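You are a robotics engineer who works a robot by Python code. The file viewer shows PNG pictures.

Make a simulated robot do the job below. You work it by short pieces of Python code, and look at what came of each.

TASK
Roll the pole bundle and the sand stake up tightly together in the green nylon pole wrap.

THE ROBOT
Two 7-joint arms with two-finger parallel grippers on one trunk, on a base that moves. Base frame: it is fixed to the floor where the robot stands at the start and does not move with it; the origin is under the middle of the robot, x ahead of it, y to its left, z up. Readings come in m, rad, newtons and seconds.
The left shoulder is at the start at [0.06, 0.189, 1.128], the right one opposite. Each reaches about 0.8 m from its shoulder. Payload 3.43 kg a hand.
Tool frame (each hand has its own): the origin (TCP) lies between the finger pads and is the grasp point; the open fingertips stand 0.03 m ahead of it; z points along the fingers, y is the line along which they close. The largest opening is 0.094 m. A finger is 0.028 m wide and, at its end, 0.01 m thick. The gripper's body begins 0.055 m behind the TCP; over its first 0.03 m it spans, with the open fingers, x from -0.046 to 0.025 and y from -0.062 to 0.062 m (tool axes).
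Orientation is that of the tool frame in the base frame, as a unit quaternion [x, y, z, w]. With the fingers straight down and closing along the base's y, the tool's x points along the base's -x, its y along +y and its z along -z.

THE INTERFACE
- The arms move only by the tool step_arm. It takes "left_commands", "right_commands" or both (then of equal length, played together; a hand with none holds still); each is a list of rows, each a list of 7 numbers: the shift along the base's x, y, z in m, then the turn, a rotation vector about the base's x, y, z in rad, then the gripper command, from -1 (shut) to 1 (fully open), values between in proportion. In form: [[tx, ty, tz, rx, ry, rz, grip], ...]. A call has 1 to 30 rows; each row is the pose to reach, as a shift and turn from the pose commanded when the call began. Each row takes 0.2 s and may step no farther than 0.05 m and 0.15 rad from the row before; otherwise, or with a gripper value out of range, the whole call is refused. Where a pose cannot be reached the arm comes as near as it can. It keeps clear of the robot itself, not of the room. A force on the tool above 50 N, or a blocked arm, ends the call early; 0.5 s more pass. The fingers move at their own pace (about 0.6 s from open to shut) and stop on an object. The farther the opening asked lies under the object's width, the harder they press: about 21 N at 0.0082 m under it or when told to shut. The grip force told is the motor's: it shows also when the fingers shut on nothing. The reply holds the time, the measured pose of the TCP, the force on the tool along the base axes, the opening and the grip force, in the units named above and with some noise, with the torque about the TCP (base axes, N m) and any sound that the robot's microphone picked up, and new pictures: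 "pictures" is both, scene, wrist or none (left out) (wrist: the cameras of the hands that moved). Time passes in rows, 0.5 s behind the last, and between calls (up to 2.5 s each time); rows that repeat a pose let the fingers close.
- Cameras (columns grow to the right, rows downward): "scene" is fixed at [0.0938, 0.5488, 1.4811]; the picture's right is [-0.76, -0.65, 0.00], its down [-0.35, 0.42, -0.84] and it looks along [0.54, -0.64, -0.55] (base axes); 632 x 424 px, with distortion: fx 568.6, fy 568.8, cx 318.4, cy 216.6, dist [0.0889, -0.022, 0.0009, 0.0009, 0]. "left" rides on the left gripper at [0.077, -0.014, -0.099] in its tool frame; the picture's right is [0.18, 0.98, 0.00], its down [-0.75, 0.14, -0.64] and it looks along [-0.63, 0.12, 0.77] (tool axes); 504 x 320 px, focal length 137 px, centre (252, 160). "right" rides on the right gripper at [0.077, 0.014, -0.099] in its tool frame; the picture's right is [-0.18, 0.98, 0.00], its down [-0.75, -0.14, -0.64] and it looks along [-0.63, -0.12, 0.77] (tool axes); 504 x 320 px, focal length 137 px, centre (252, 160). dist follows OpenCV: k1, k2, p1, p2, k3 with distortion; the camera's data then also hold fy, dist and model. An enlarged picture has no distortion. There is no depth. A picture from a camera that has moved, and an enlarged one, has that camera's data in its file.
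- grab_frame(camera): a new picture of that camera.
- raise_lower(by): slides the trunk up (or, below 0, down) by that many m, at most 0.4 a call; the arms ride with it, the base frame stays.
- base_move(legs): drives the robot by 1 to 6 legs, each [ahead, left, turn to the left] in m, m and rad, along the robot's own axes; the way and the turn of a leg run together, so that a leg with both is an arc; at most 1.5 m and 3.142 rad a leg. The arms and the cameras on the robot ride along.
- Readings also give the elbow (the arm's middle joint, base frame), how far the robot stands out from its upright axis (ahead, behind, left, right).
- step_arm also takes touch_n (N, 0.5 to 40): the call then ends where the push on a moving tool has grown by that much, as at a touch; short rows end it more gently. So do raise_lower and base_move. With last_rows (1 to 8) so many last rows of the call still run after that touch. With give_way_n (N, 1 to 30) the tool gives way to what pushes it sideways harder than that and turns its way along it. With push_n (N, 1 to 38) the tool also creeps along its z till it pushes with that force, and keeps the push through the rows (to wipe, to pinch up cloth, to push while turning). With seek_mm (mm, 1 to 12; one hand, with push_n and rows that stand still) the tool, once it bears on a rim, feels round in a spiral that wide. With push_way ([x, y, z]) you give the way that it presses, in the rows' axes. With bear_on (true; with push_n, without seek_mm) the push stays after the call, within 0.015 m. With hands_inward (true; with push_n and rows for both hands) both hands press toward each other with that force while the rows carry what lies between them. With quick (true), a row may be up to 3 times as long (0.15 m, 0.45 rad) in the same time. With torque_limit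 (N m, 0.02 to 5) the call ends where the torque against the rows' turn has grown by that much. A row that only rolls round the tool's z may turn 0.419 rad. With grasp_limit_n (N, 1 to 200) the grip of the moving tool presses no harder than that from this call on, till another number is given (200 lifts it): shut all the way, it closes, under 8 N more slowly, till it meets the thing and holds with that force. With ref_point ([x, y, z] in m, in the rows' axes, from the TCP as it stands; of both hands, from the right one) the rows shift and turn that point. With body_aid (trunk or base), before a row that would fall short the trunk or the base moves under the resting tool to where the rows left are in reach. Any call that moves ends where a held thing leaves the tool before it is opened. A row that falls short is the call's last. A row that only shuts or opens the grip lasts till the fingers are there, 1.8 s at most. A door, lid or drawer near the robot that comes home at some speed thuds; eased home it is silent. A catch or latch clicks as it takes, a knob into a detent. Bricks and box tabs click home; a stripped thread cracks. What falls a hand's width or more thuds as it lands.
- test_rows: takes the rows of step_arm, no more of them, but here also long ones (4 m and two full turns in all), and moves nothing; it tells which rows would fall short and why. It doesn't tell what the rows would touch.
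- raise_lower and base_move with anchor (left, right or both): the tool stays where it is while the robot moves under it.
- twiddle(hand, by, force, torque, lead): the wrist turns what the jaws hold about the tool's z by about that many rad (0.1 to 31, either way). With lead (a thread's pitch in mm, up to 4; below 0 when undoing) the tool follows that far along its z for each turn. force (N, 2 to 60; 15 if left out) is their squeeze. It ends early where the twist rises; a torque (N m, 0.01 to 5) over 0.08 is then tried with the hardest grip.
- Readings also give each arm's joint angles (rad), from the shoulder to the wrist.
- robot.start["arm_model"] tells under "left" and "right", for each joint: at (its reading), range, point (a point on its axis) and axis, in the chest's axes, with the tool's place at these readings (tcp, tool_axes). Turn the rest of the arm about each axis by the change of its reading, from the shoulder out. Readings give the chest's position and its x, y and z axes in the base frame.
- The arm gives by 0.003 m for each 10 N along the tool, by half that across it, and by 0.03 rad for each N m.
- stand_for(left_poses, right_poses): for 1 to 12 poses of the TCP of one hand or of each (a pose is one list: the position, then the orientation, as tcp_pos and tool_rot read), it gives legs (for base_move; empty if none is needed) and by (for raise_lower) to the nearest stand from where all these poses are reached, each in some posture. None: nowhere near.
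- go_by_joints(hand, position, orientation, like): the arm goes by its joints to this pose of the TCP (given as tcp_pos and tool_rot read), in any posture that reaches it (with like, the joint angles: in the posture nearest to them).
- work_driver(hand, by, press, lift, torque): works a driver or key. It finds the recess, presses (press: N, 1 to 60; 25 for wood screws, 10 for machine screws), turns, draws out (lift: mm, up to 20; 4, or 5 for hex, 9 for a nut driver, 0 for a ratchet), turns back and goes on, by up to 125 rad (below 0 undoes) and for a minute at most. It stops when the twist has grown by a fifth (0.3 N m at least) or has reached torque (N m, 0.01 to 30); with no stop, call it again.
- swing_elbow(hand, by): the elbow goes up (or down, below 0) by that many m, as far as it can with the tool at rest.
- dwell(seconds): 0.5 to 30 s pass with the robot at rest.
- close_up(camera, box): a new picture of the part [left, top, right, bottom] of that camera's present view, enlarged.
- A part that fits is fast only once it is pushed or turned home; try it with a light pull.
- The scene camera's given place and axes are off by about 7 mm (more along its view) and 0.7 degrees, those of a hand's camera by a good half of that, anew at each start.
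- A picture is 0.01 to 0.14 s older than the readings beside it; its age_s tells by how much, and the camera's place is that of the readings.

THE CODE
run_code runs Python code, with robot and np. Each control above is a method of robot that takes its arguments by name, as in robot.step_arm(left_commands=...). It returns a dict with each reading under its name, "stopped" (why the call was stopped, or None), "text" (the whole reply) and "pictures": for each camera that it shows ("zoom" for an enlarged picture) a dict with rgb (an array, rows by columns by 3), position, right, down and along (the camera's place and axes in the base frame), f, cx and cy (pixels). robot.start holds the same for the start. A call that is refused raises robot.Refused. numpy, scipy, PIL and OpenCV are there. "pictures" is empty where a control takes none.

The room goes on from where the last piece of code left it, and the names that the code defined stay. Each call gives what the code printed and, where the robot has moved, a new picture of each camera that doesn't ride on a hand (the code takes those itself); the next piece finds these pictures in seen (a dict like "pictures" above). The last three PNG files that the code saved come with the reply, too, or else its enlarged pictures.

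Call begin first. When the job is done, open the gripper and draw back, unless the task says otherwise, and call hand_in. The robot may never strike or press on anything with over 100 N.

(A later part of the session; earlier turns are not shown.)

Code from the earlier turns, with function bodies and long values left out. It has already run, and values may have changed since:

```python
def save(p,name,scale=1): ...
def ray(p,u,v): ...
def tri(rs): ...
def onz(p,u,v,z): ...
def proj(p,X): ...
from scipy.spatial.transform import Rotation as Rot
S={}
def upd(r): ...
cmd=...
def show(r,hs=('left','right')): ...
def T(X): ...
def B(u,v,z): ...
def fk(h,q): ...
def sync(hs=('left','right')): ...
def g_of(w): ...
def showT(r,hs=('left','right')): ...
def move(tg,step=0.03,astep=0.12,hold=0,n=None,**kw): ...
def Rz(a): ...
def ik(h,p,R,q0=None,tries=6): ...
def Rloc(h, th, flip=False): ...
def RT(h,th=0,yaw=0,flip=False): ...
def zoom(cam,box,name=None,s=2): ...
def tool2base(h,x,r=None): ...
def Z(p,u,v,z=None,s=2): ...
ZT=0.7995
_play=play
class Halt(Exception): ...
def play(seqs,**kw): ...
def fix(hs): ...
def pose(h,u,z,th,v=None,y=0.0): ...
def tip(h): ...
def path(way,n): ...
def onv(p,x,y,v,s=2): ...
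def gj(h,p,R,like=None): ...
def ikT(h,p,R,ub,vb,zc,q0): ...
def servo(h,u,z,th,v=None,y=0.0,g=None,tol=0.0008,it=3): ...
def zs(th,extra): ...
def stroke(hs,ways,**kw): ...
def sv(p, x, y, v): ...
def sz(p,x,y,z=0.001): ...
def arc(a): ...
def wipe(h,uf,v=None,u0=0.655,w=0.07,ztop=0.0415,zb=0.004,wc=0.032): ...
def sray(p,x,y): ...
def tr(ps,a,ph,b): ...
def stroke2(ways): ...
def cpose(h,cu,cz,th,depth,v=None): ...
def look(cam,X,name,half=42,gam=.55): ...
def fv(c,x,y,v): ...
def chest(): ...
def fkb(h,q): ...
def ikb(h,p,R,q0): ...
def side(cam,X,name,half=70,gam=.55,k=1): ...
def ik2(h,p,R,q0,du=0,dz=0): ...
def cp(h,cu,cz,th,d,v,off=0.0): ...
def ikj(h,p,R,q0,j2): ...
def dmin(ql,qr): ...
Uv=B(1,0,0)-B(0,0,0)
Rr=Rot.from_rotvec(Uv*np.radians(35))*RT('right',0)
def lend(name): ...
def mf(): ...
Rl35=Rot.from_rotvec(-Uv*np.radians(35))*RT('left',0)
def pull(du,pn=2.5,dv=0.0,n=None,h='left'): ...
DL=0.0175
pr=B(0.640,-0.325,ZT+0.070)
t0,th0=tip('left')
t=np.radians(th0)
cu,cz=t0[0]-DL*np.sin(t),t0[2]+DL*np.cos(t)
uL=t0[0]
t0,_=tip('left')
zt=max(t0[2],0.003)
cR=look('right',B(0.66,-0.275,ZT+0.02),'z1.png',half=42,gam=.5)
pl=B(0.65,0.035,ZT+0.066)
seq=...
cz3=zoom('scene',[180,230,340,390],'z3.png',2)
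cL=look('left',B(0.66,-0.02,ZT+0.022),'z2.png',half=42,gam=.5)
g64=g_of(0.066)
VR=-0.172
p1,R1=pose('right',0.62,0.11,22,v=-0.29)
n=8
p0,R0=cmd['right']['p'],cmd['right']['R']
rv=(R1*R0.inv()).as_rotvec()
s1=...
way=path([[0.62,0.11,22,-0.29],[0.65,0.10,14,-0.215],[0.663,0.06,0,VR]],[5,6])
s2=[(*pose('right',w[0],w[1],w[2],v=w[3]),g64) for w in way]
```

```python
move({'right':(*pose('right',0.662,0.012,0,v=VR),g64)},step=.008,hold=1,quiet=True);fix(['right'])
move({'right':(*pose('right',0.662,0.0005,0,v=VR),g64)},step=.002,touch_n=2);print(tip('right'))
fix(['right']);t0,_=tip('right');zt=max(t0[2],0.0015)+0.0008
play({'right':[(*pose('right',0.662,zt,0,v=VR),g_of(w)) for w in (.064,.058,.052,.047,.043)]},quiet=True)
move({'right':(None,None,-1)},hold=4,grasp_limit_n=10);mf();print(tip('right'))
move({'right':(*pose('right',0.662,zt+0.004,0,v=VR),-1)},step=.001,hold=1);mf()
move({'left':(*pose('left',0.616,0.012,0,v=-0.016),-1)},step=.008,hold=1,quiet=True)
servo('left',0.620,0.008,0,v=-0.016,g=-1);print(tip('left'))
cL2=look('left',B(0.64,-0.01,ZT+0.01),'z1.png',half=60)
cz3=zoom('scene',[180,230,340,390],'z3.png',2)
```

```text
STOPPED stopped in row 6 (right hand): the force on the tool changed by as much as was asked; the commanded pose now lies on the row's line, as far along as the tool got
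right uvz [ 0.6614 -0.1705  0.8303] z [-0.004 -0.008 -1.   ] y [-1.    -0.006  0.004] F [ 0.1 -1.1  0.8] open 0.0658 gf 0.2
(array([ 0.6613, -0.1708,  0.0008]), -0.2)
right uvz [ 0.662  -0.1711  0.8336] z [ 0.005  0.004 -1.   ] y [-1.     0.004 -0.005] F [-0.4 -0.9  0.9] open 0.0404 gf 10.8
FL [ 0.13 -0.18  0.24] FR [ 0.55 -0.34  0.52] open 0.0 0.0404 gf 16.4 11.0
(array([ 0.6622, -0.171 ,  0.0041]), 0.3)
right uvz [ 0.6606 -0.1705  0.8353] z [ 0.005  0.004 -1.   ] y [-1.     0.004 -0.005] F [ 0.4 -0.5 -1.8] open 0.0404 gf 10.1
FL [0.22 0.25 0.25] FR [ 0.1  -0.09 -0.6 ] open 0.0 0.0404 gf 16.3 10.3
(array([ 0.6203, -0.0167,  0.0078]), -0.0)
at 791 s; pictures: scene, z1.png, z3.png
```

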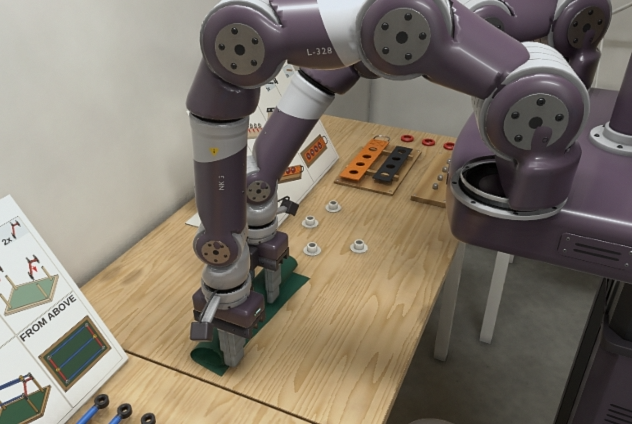

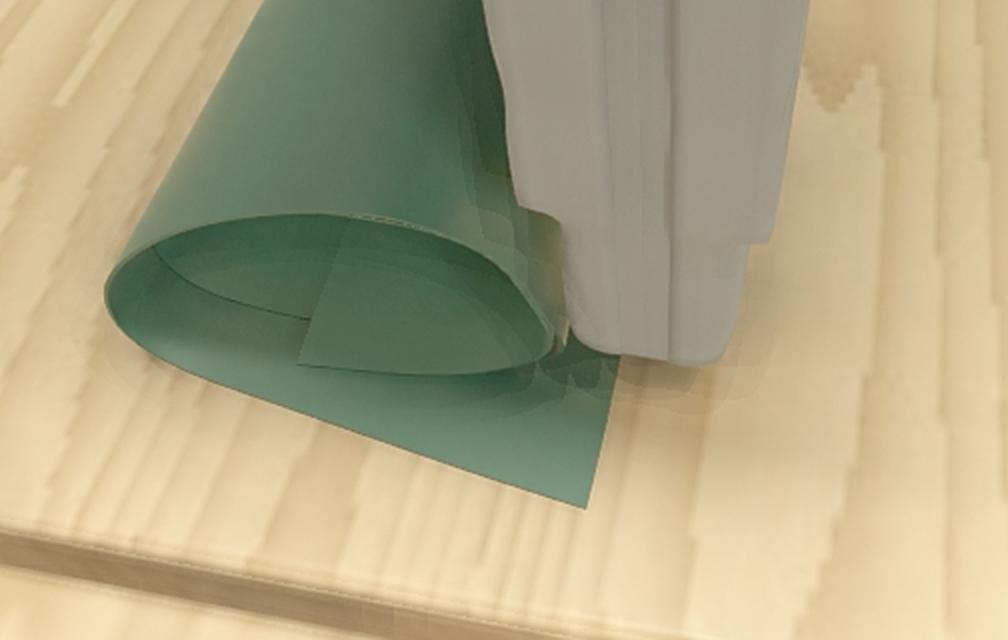

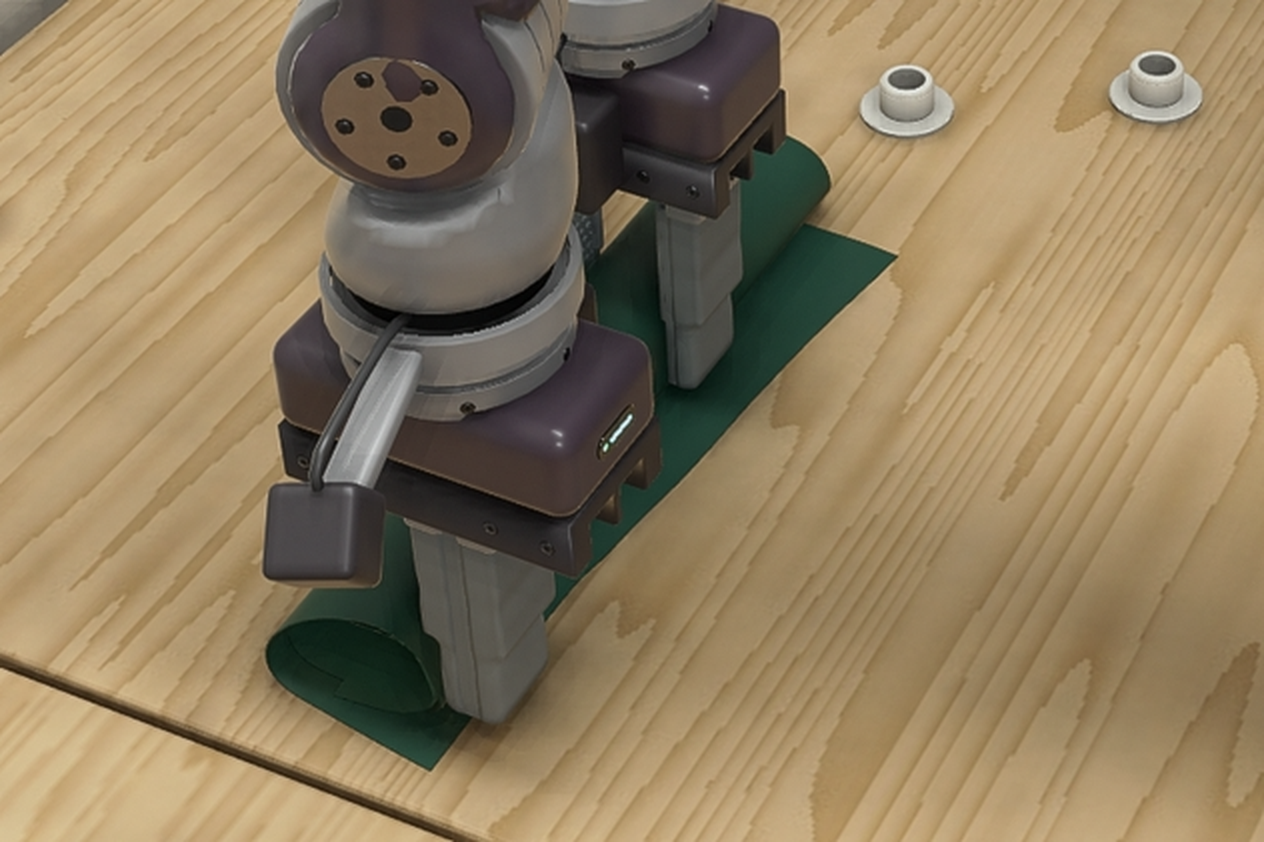

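```python
move({'left':(*pose('left',0.626,0.006,0,v=-0.014),-1)},step=.002,quiet=True)
move({'left':(*pose('left',0.626,-0.002,0,v=-0.014),-1)},step=.001,touch_n=2);print(tip('left'))
pull(-0.008,dv=-0.002,pn=3);mf()
cL2=look('left',B(0.64,-0.01,ZT+0.01),'z1.png',half=60)
pull(-0.007,dv=-0.002,pn=3);mf()
cL2=look('left',B(0.64,-0.01,ZT+0.01),'z2.png',half=60)
cz3=zoom('scene',[180,230,340,390],'z3.png',2)
```

```text
STOPPED stopped in row 7 (left hand): the force on the tool changed by as much as was asked; the commanded pose now lies on the row's line, as far along as the tool got
left uvz [ 0.625  -0.0155  0.8312] z [ 0.001 -0.004 -1.   ] y [ 1.    -0.004  0.001] F [-0.4  0.1 -0.1] open 0.0 gf 16.3
(array([ 0.625 , -0.0156,  0.0017]), 0.0)
None (array([ 0.6183, -0.0181,  0.0017]), 0.2) FL [1.9 0.1 3.4] FR [-0.8  0.  -2.1]
FL [ 1.02 -0.    3.26] FR [-0.09  0.6  -1.23] open 0.0 0.0404 gf 16.6 10.5
None (array([ 0.6112, -0.0194,  0.0022]), 0.2) FL [ 1.  -0.5  3.2] FR [-1.7  1.3 -0.9]
FL [ 1.49 -0.07  2.64] FR [-0.93  0.56 -0.5 ] open 0.0 0.0404 gf 16.1 10.4
at 798 s; pictures: scene, z1.png, z2.png, z3.png
```

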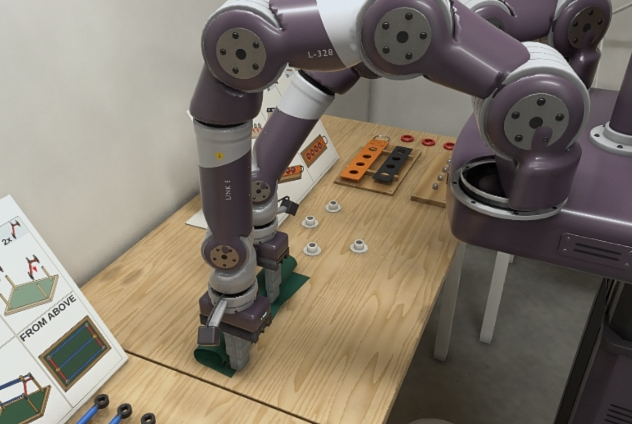

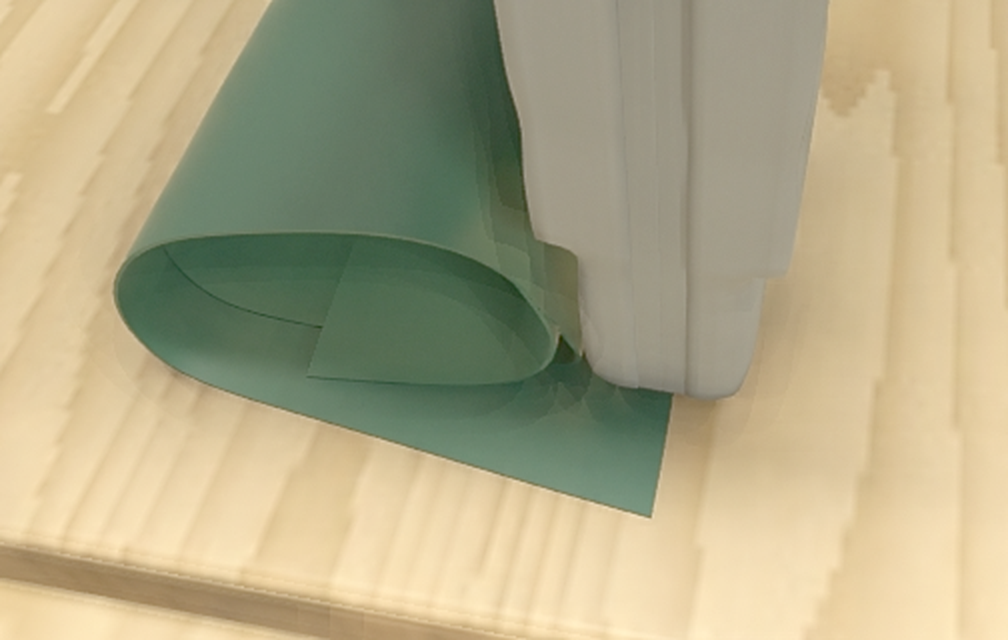

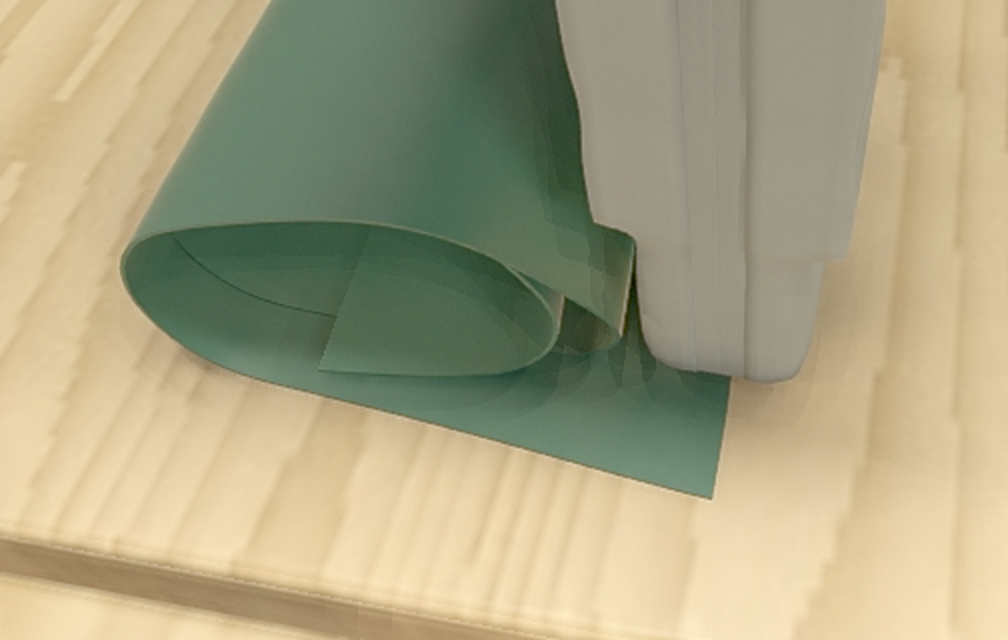

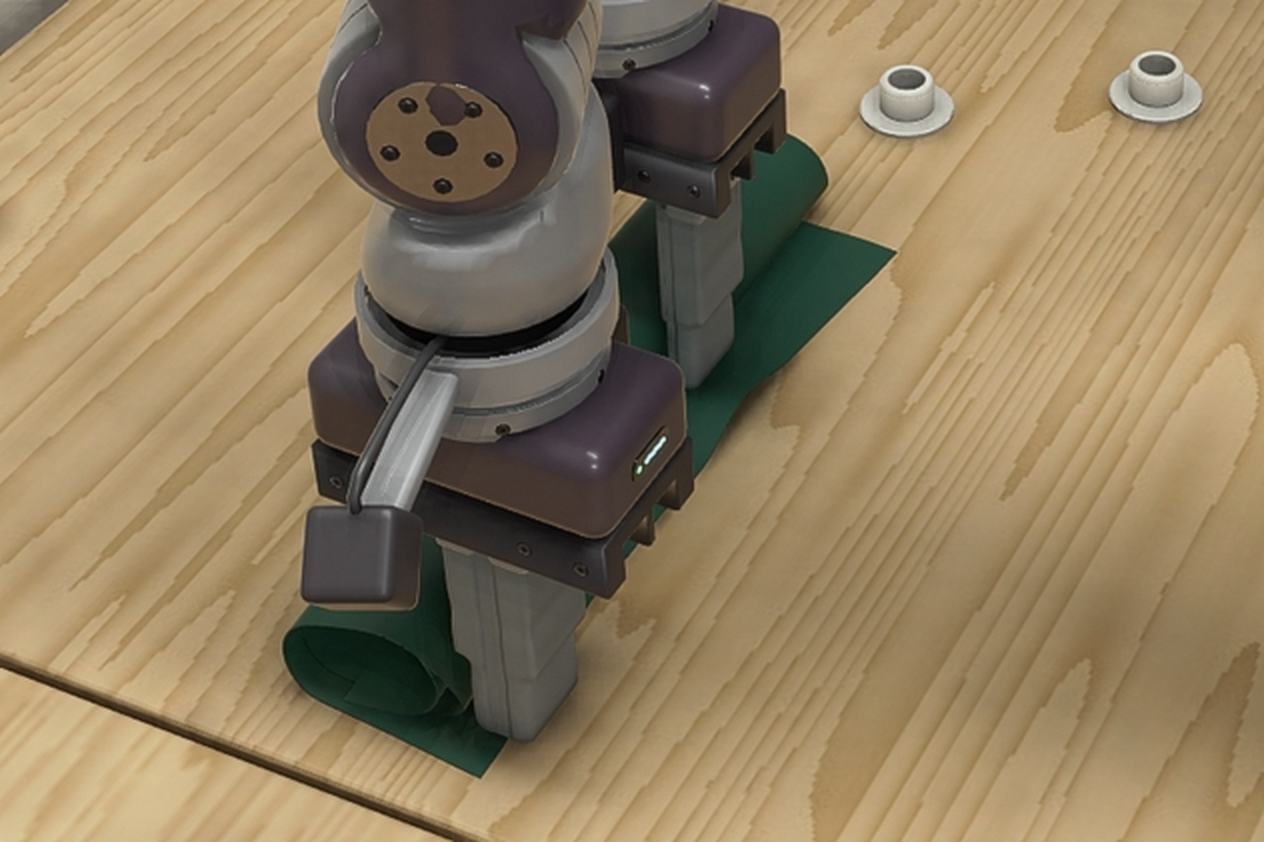

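```python
move({'right':(None,None,-1)},hold=3,grasp_limit_n=20,quiet=True);fix(['right'])
p0,R0=cmd['right']['p'].copy(),cmd['right']['R'];tR,_=tip('right');C=B(tR[0],tR[1],ZT+tR[2]+0.014)
def tilted(a,dz,du=0):
    Rc=Rot.from_rotvec(Uv*np.radians(a));return C+Rc.apply(p0-C)+B(du,0,dz)-B(0,0,0),Rc*R0
play({'right':[(*tilted(2*k/5,0.003*k/5),-1) for k in (1,2,3,4,5,5)]});mf()
cL2=look('left',B(0.64,-0.01,ZT+0.015),'z1.png',half=60)
play({'right':[(*tilted(2+1.5*k/4,0.003+0.002*k/4),-1) for k in (1,2,3,4,4)]});mf()
cL2=look('left',B(0.64,-0.01,ZT+0.015),'z2.png',half=60)
cz3=zoom('scene',[180,230,340,390],'z3.png',2)
```

```text
right uvz [ 0.6603 -0.1707  0.8379] z [ 0.002  0.034 -0.999] y [-1.     0.004 -0.002] F [-0.9  0.7 -1.1] open 0.0394 gf 20.8
FL [ 1.01 -0.1   2.64] FR [-0.74  0.12 -1.23] open 0.0 0.0394 gf 16.8 20.3
right uvz [ 0.6614 -0.1719  0.8412] z [ 0.002  0.06  -0.998] y [-1.    -0.    -0.002] F [-1.3  0.4 -1.8] open 0.0393 gf 20.3
FL [ 1.19 -0.05  3.12] FR [-0.88  0.46 -1.54] open 0.0 0.0393 gf 16.6 20.2
at 804 s; pictures: scene, z1.png, z2.png, z3.png
```

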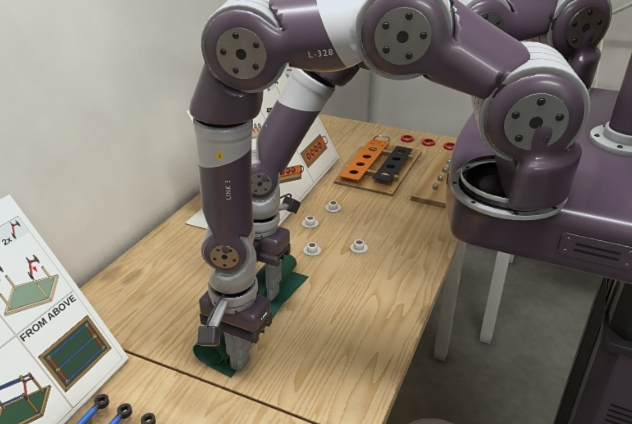

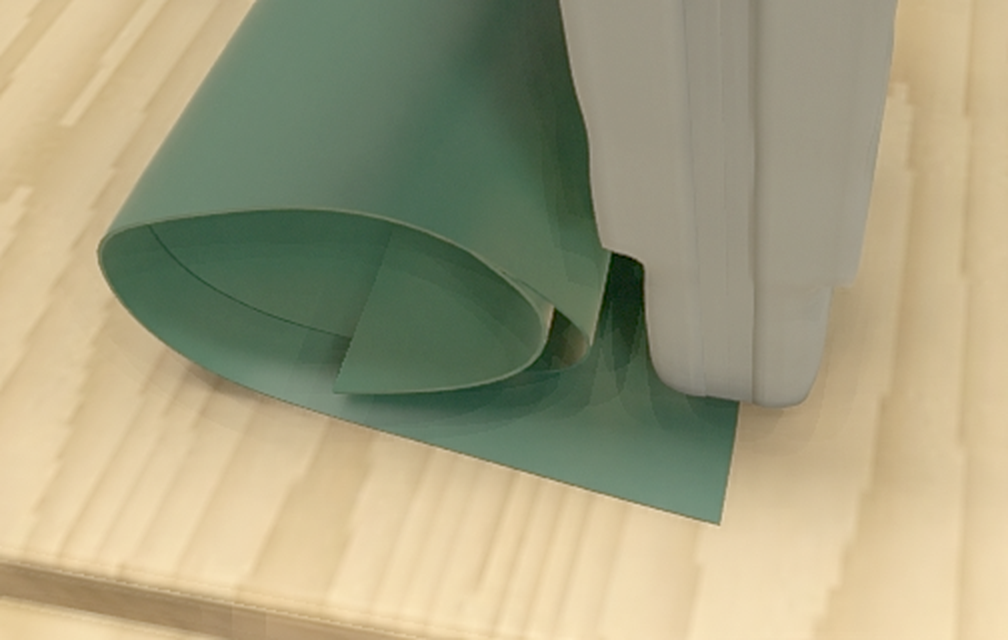

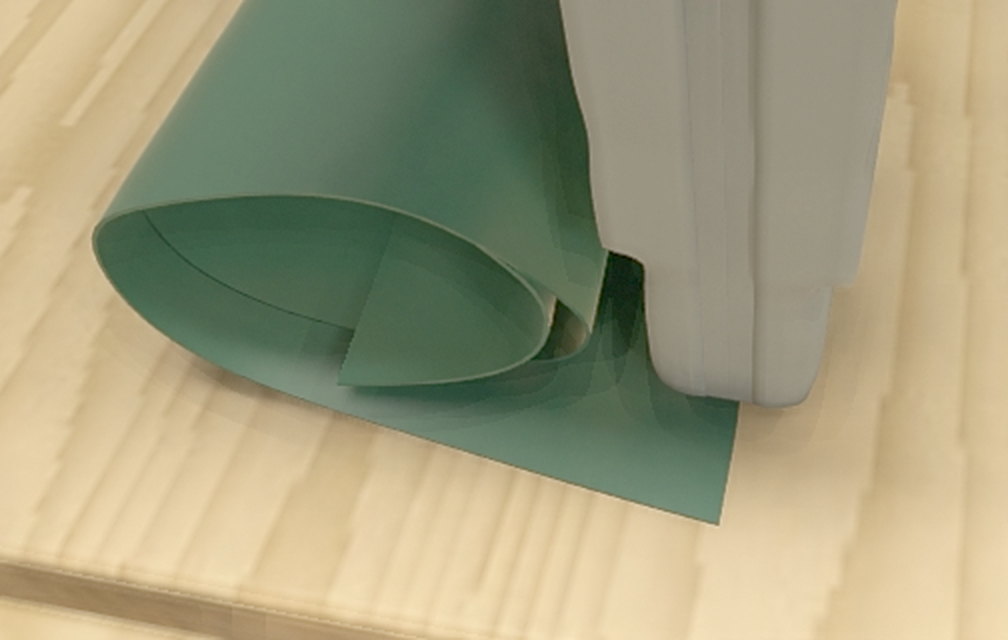

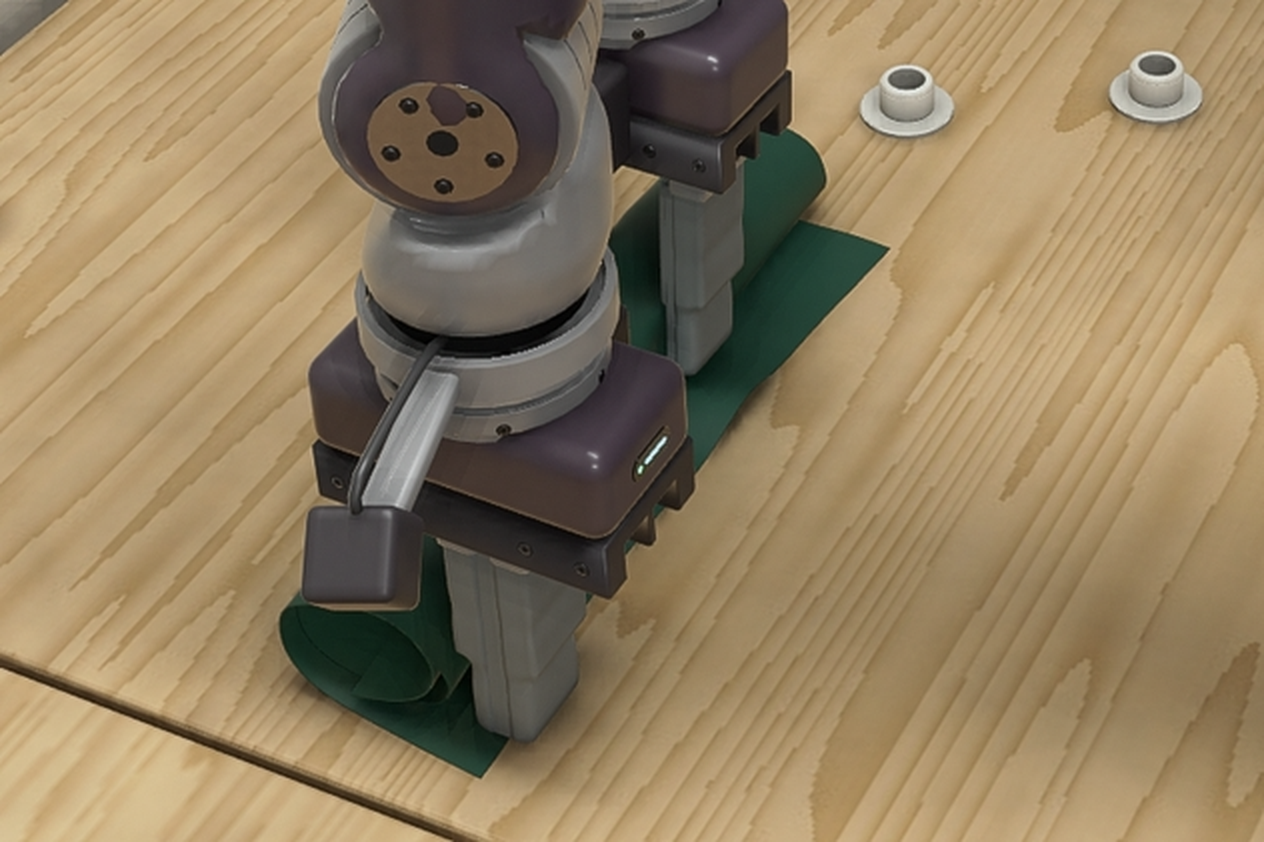

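```python
sync(['left']);t1,_=tip('left')
move({'left':(*pose('left',t1[0]-0.002,0.014,0,v=t1[1]),-1)},step=.003,quiet=True)
move({'left':(*pose('left',0.60,0.07,0,v=0.01),-1)},step=.015,quiet=True)
pl=B(0.648,0.04,ZT+0.070)
n=7;p0,R0=cmd['left']['p'],cmd['left']['R'];rv=(Rl35*R0.inv()).as_rotvec()
seq={'left':[(p0+(pl-p0)*(i+1)/n,Rot.from_rotvec(rv*(i+1)/n)*R0,g_of(0.09) if i>3 else -1) for i in range(n)]}
_play(seq,test=True);play(seq)
cL=look('left',B(0.66,-0.02,ZT+0.027),'z1.png',half=42,gam=.5)
fix(['right']);t0,th0=tip('right');DR=0.0145;cu,cz=t0[0],t0[2]+DR;print(cu,cz,t0)
way=path([[cu,cz,0],[cu-0.002,0.031,18],[cu-0.004,0.037,40],[cu-0.006,0.039,57]],[6,7,6])
seqR={'right':[(*cpose('right',w[0],w[1],w[2],DR,-0.1715),-1) for w in way]}
_play(seqR,test=True)
play(seqR,touch_n=4);print(tip('right'),S['right_joint angles'],S['right_opening'])
cL=look('left',B(0.66,-0.02,ZT+0.032),'z2.png',half=42,gam=.5)
cz3=zoom('scene',[180,230,340,390],'z3.png',2)
```

```text
every row is in reach
left uvz [0.6486 0.0413 0.8675] z [-0.006 -0.576 -0.817] y [ 1.     0.002 -0.009] F [-0.6  0.2  0.6] open 0.0895 gf 0.1
0.6607 0.025500000000000002 [ 0.6607 -0.1709  0.011 ]
every row is in reach
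right uvz [ 0.6426 -0.1713  0.8486] z [ 0.84   0.002 -0.543] y [-0.543 -0.001 -0.84 ] F [ 0.7  0.9 -1.2] open 0.0393 gf 20.1
(array([ 0.6678, -0.1712,  0.0328]), 57.1) [-1.051, 1.328, 0.466, 1.178, -1.99, 0.922, 1.389] 0.0393
at 815 s; pictures: scene, z1.png, z2.png, z3.png
```

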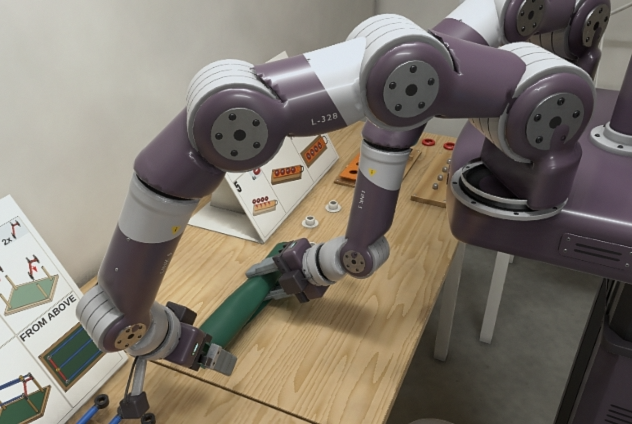

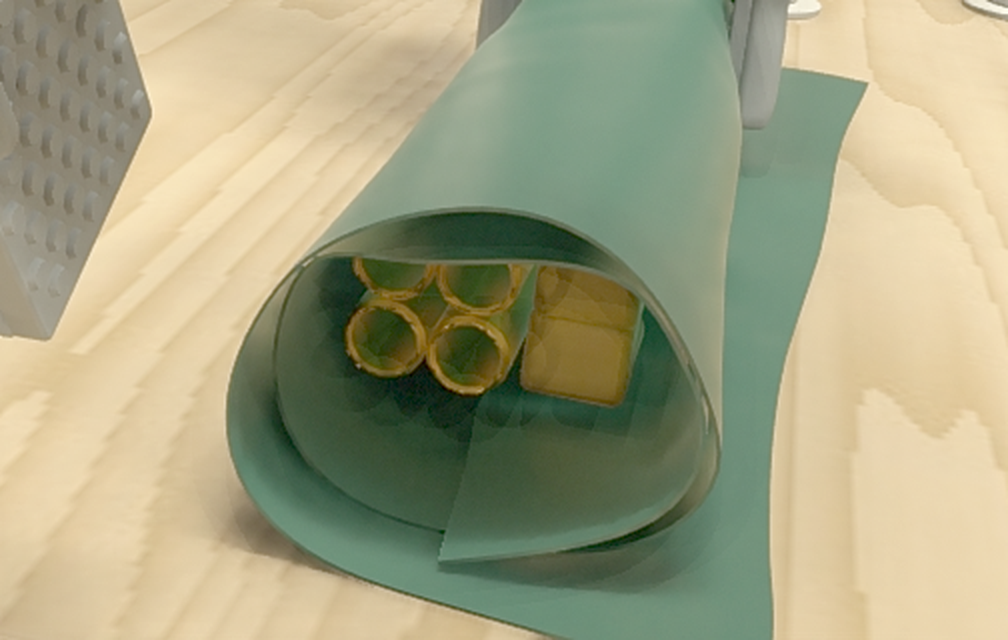

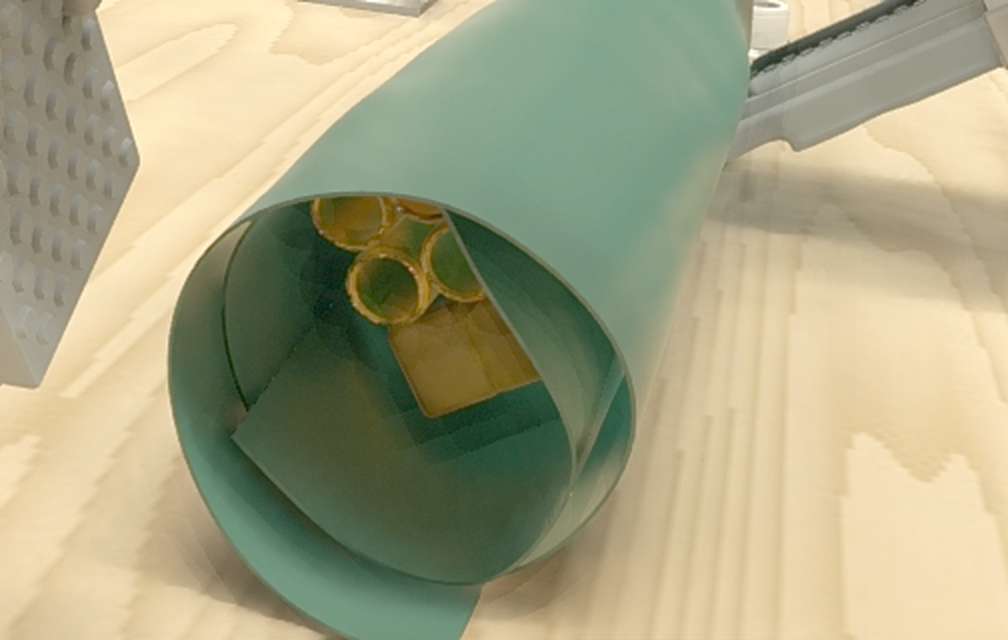

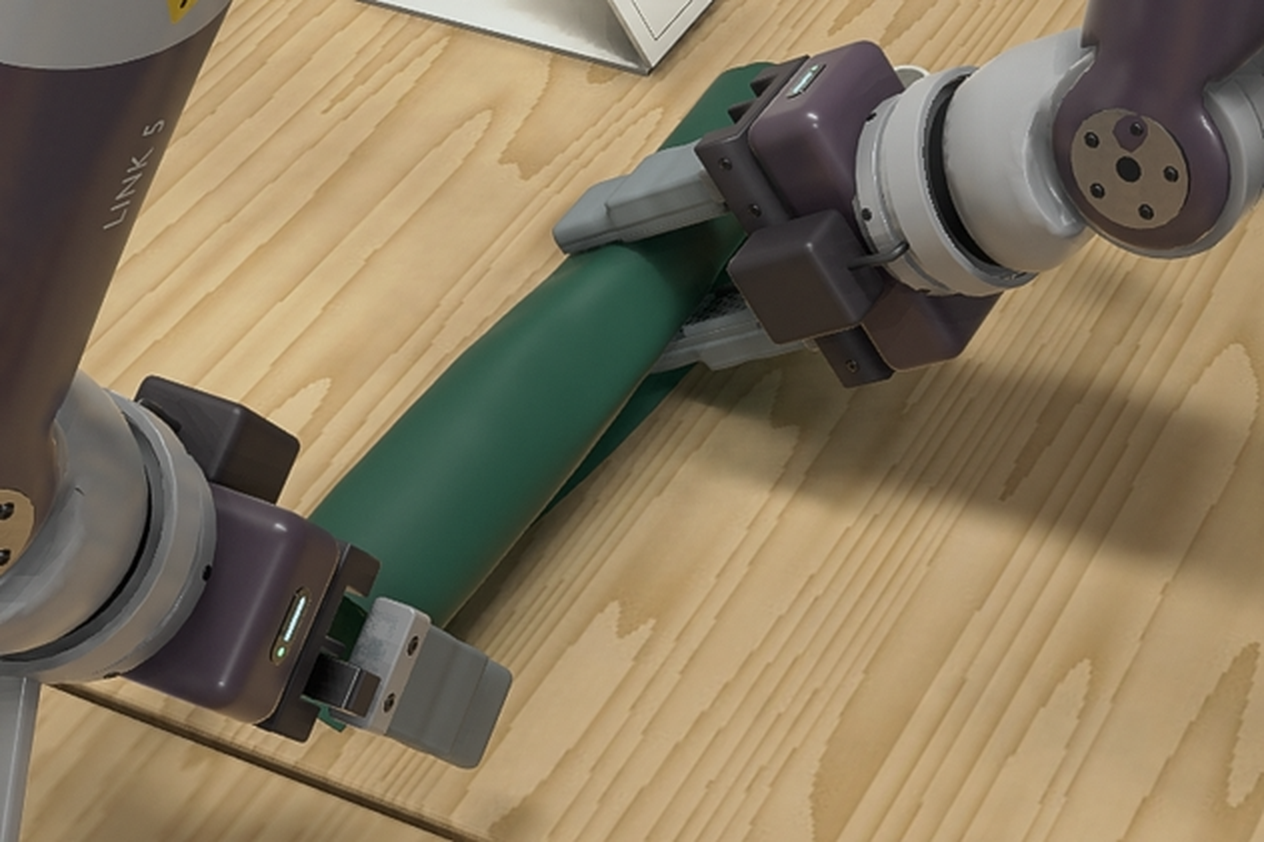

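```python
for v in(-0.032,-0.04):
    PB=np.array([onv(cL,1008-x,640-y,v) for x,y in [(385,288),(352,213),(460,265),(427,190)]]);print(v,PB.mean(0),[onv(cL,1008-x,640-y,v-0.01) for x,y in [(425,417),(388,328),(540,382)]])
fix(['right']);tR,thR=tip('right');t=np.radians(thR)
cu,cz=tR[0]-DR*np.sin(t),tR[2]+DR*np.cos(t);print('centre',cu,cz,'bundle nominal',cu+0.0065*np.cos(t),cz+0.0065*np.sin(t))
r=upd(robot.swing_elbow(hand='right',by=-0.04));print(r['stopped'],r['right_joint angles']);fix(['right']);print(tip('right'))
cL=look('left',B(0.66,-0.02,ZT+0.028),'z2.png',half=46,gam=.5)
```

```text
-0.032 [0.6742 0.0373] [array([0.6713, 0.0086]), array([0.6776, 0.0207]), array([0.6561, 0.0166])]
-0.04 [0.6759 0.0344] [array([0.6728, 0.0048]), array([0.6794, 0.0173]), array([0.657 , 0.0131])]
centre 0.6557255119642511 0.04037602952428473 bundle nominal 0.6592561458889304 0.04583355864375841
None [-1.051, 1.328, 0.466, 1.178, -1.988, 0.92, 1.388]
(array([ 0.6679, -0.1714,  0.0325]), 57.1)
at 817 s; pictures: scene, z2.png
```

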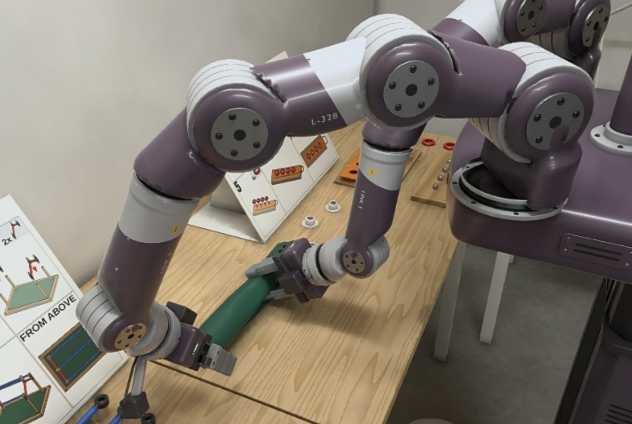

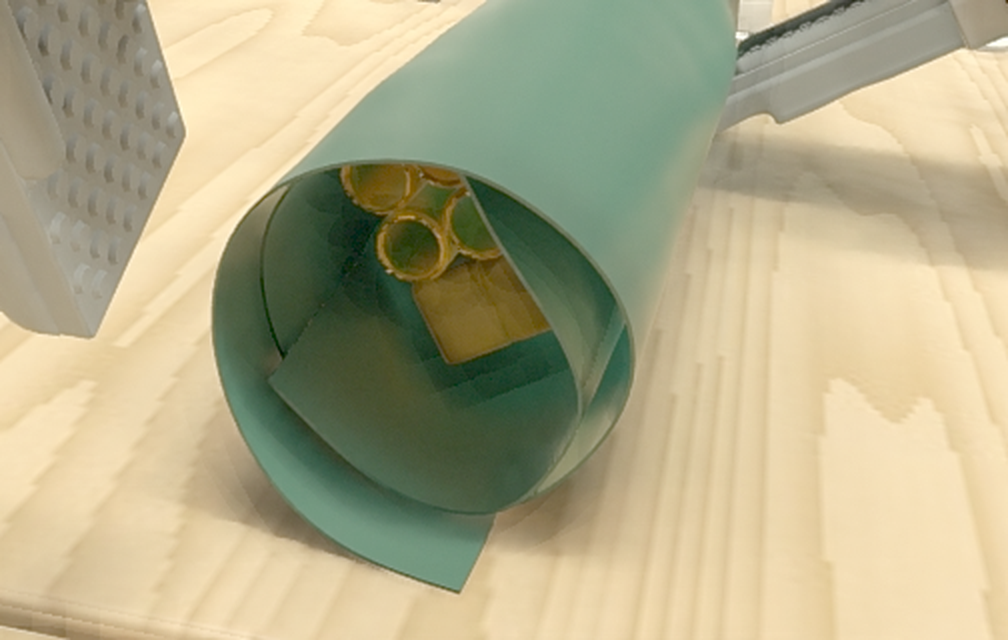

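```python
fix(['right']);tR,thR=tip('right');t=np.radians(thR)
cu,cz=tR[0]-DR*np.sin(t),tR[2]+DR*np.cos(t)
C=B(cu,tR[1],ZT+cz);Rc=Rot.from_rotvec([0,0,np.radians(5.5)])*Rot.from_rotvec(Uv*np.radians(3.3))
pn=C+Rc.apply(cmd['right']['p']-C)+B(0.004,0,0.0)-B(0,0,0)
n=5;p0,R0=cmd['right']['p'],cmd['right']['R'];rv=Rc.as_rotvec()
seq={'right':[(p0+(pn-p0)*min(1,(i+1)/n),Rot.from_rotvec(rv*min(1,(i+1)/n))*R0,-1) for i in range(n+1)]}
_play(seq,test=True);play(seq);print(S['right_joint angles'])
cu+=0.004;print(cu,cz)
r=upd(robot.swing_elbow(hand='right',by=-0.025));print(r['stopped'],r['right_joint angles']);fix(['right']);print(tip('right'))
cL=look('left',B(0.66,-0.02,ZT+0.032),'z2.png',half=46,gam=.5)
VA2=-0.100
qr=np.array(S['right_joint angles'])
e,q=ikj('left',*cpose('left',cu,cz,-24,0.022,VA2),[0.06,1.25,.3,1.1,0,.9,-1.6],1.27);print(e,q.round(2),dmin(q,qr))
e,q=ikj('left',*cpose('left',cu,cz,-22,-0.03,VA2),[0.06,1.15,.3,1.1,0,.9,-1.6],1.15);print(e,q.round(2),dmin(q,qr))
```

```text
every row is in reach
right uvz [ 0.6459 -0.1728  0.8473] z [ 0.831  0.116 -0.544] y [-0.547 -0.006 -0.837] F [-0.1  0.4 -1.2] open 0.0393 gf 20.0
[-1.002, 1.276, 0.541, 1.21, -2.215, 0.925, 1.534]
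0.6597255119642511 0.04037602952428473
None [-1.004, 1.278, 0.541, 1.21, -2.213, 0.925, 1.534]
(array([ 0.6707, -0.1693,  0.0313]), 56.8)
1.4127778443246647e-09 [ 0.05  1.27  0.36  1.01 -0.03  0.92 -1.6 ] 0.1527442266380863
0.0003797135760894959 [ 0.05  1.15  0.34  1.09 -0.03  0.95 -1.6 ] 0.1604894919865401
at 821 s; pictures: scene, z2.png
```

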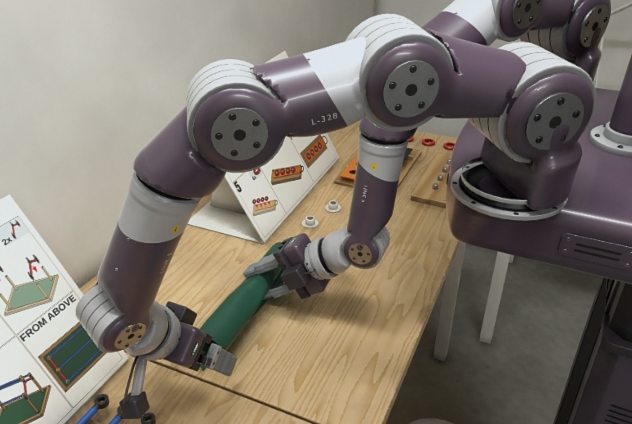

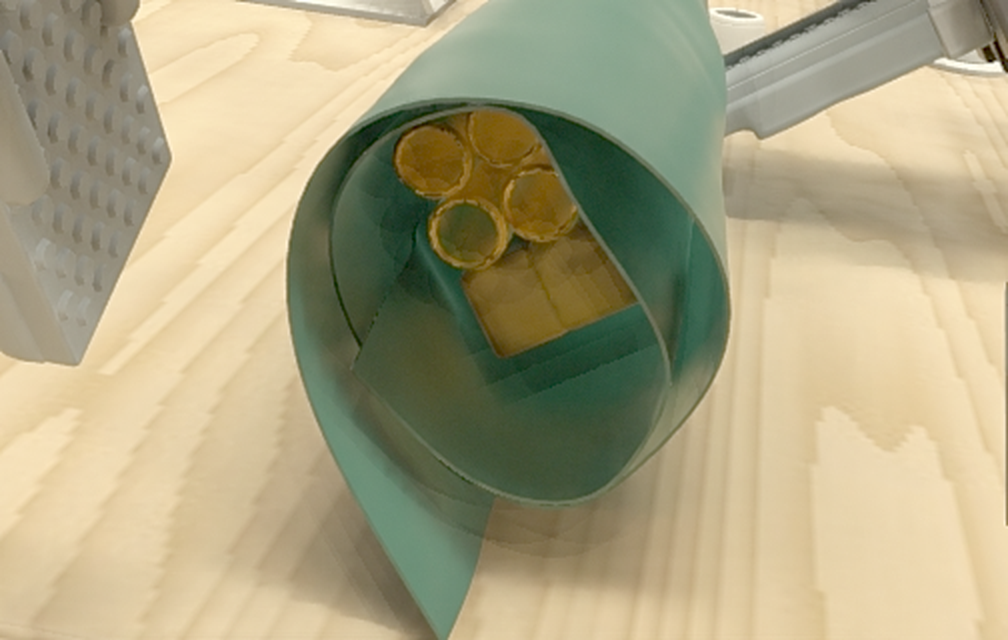

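```python
PB=np.array([onv(cL,1008-x,640-y,-0.032) for x,y in [(432,162),(505,135),(540,205),(468,233)]]);print(PB.mean(0))
tR,thR=tip('right');t=np.radians(thR);cu,cz=tR[0]-DR*np.sin(t),tR[2]+DR*np.cos(t);print(cu,cz)
move({'left':(B(0.66,0.01,ZT+0.14),Rot.from_rotvec(-Uv*np.radians(10))*RT('left',-8),g_of(.07))},step=.02,quiet=True)
g66=g_of(0.066)
move({'left':(*cp('left',cu,cz,-20,-0.045,VA2,0.002),g66)},step=.02,hold=1,quiet=True);fix(['left'])
zoom('scene',[180,230,340,390],'z1.png',2)
move({'left':(*cp('left',cu,cz,-24,-0.003,VA2,0.001),g66)},step=.006,touch_n=3);print(tip('left'),S['left_joint angles'])
mf()
for off,w in ((0.0,0.060),(-0.003,0.056),(-0.006,0.054),(-0.008,0.054),(-0.0095,0.054),(-0.011,0.054),(-0.0125,0.054)):
    move({'left':(*cp('left',cu,cz,-24,-0.003,VA2,off),g_of(w))},n=2,hold=1,quiet=True);r=mf()
    FL=T(r['left_mean force']);FR=T(r['right_mean force']);print(off,(FL[0]-FR[0])/2)
    if (FL[0]-FR[0])/2>0.6:break
offL=off
cL2=look('left',B(0.655,-0.07,ZT+0.04),'z2.png',half=70)
zoom('scene',[180,230,340,390],'z3.png',2)
```

```text
[0.6648 0.0455]
0.658566917454845 0.039239666740641985
left uvz [ 0.672  -0.0997  0.8668] z [-0.402 -0.002 -0.915] y [ 0.915  0.003 -0.402] F [ 0.3  0.4 -0.3] open 0.066 gf 0.0
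(array([ 0.6599, -0.0998,  0.0398]), -23.7) [0.054, 1.272, 0.222, 1.14, -0.028, 0.92, -1.6]
FL [-0.22 -0.2  -0.47] FR [ 0.03  0.25 -0.99] open 0.066 0.0392 gf 0.0 20.5
FL [-0.19 -0.46  0.53] FR [ 0.04  0.1  -1.42] open 0.0605 0.0392 gf 0.1 20.3
0.0 -0.11389857868577885
FL [-0.31 -0.11  0.33] FR [-0.07 -0.21 -1.44] open 0.056 0.0395 gf 0.0 20.4
-0.003 -0.12126338327594714
FL [-0.06  0.05 -0.29] FR [ 0.19  0.17 -1.07] open 0.0545 0.0395 gf 0.1 20.5
-0.006 -0.12656884331433982
FL [ 0.09 -0.12 -0.26] FR [-0.19 -0.06 -1.43] open 0.0545 0.0395 gf 0.3 19.8
-0.008 0.1423987994760329
FL [-0.13  0.47 -0.26] FR [-0.4   0.09 -1.01] open 0.0545 0.0395 gf 0.2 19.9
-0.0095 0.13588287899390633
FL [0.51 0.01 0.04] FR [-0.7   0.14 -1.03] open 0.0545 0.0395 gf 0.5 20.2
-0.011 0.6049021095329994
at 836 s; pictures: scene, z1.png, z2.png, z3.png
```

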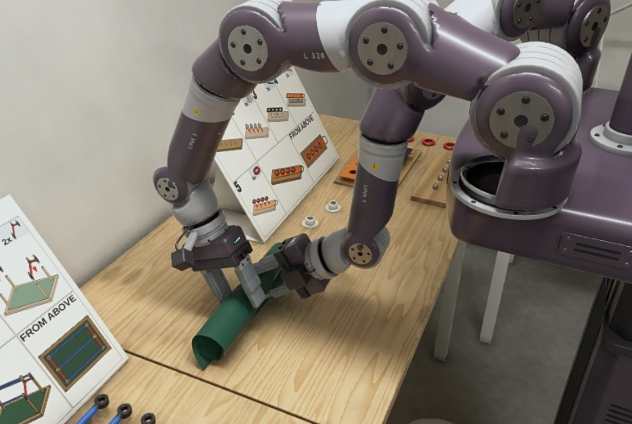

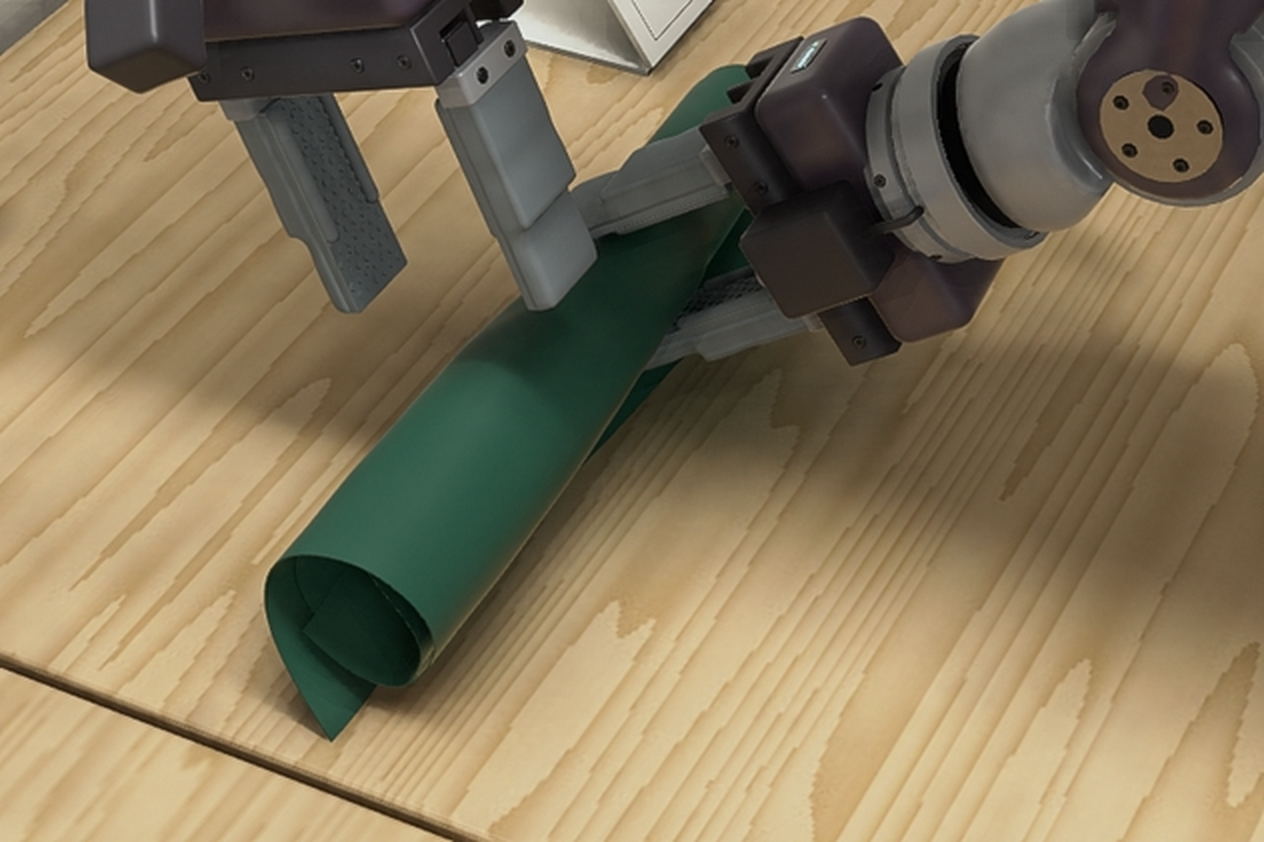

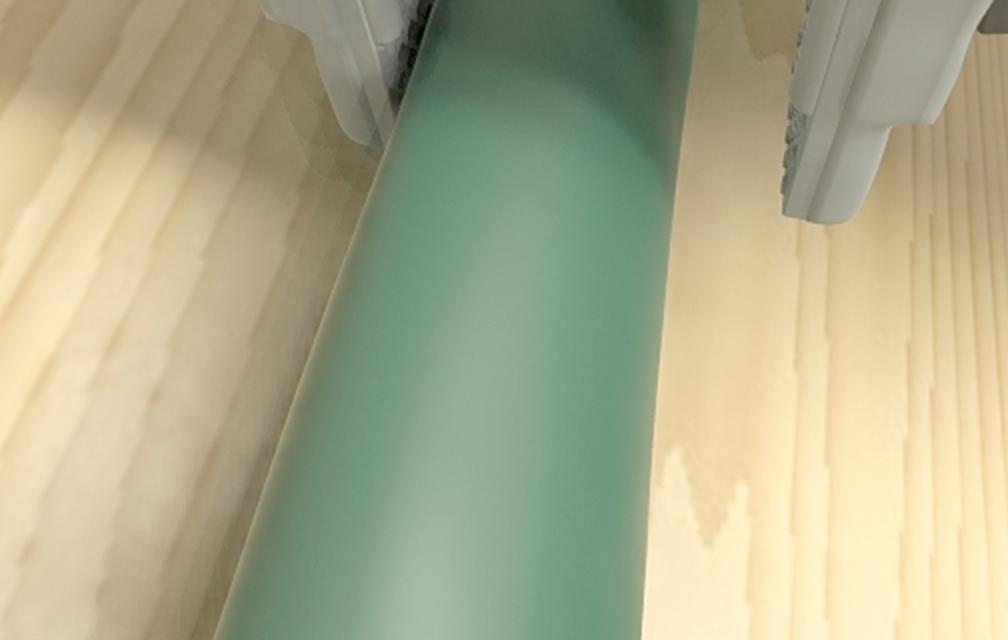

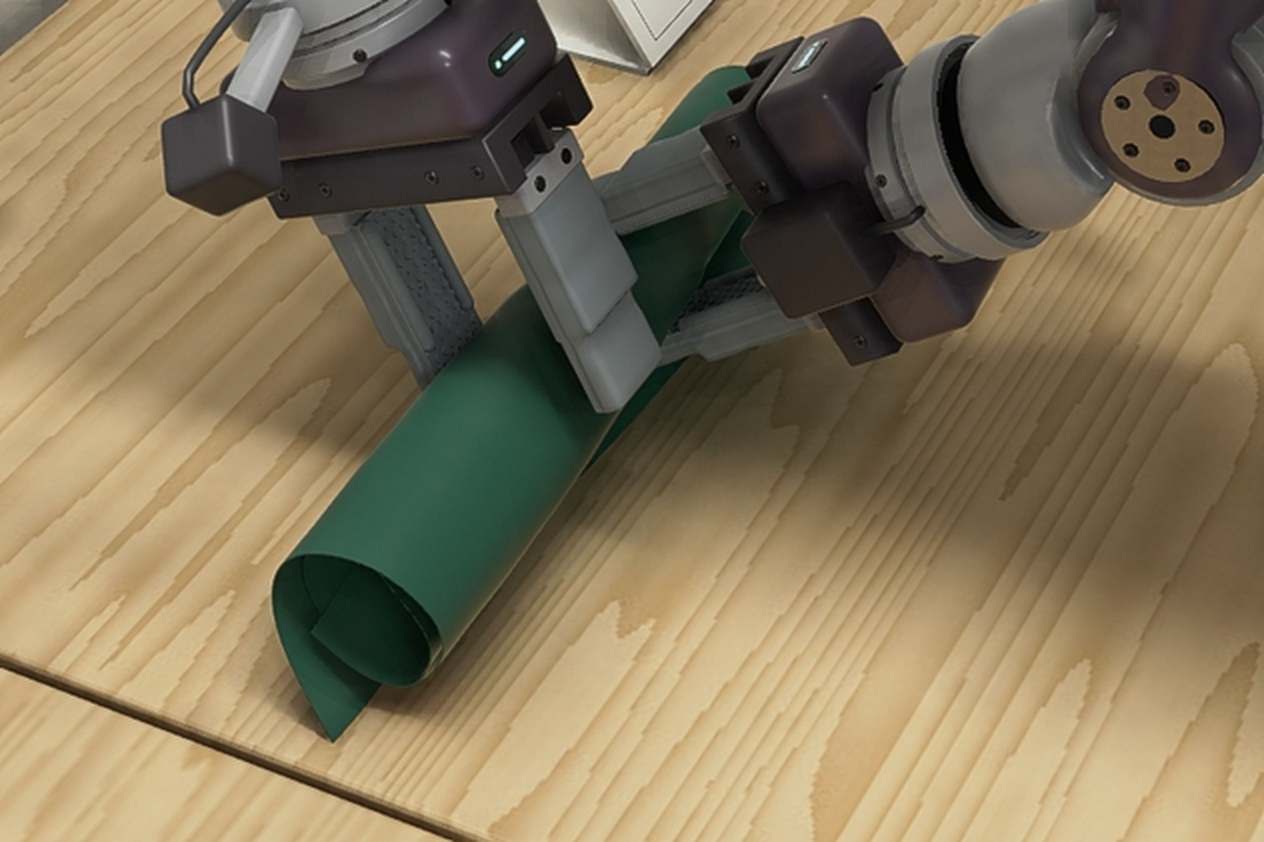

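```python
g54=g_of(.054)
move({'left':(*cp('left',cu,cz,-24,0.009,VA2,-0.012),g54)},step=.002,hold=1,quiet=True);mf()
zoom('scene',[180,230,340,390],'z1.png',2)
move({'left':(*cp('left',cu,cz,-24,0.021,VA2,-0.012),g54)},step=.002,hold=1,quiet=True);mf();print(tip('left'))
lend('z2.png')
zoom('scene',[180,230,340,390],'z3.png',2)
```

```text
FL [1.6  0.11 0.18] FR [-1.47  0.1  -1.88] open 0.0548 0.0393 gf 0.6 19.6
FL [ 1.72 -0.09 -0.12] FR [-1.78 -0.16 -1.21] open 0.0548 0.0393 gf 0.5 20.1
(array([ 0.6381, -0.0996,  0.0236]), -23.7)
at 840 s; pictures: scene, z1.png, z2.png, z3.png
```

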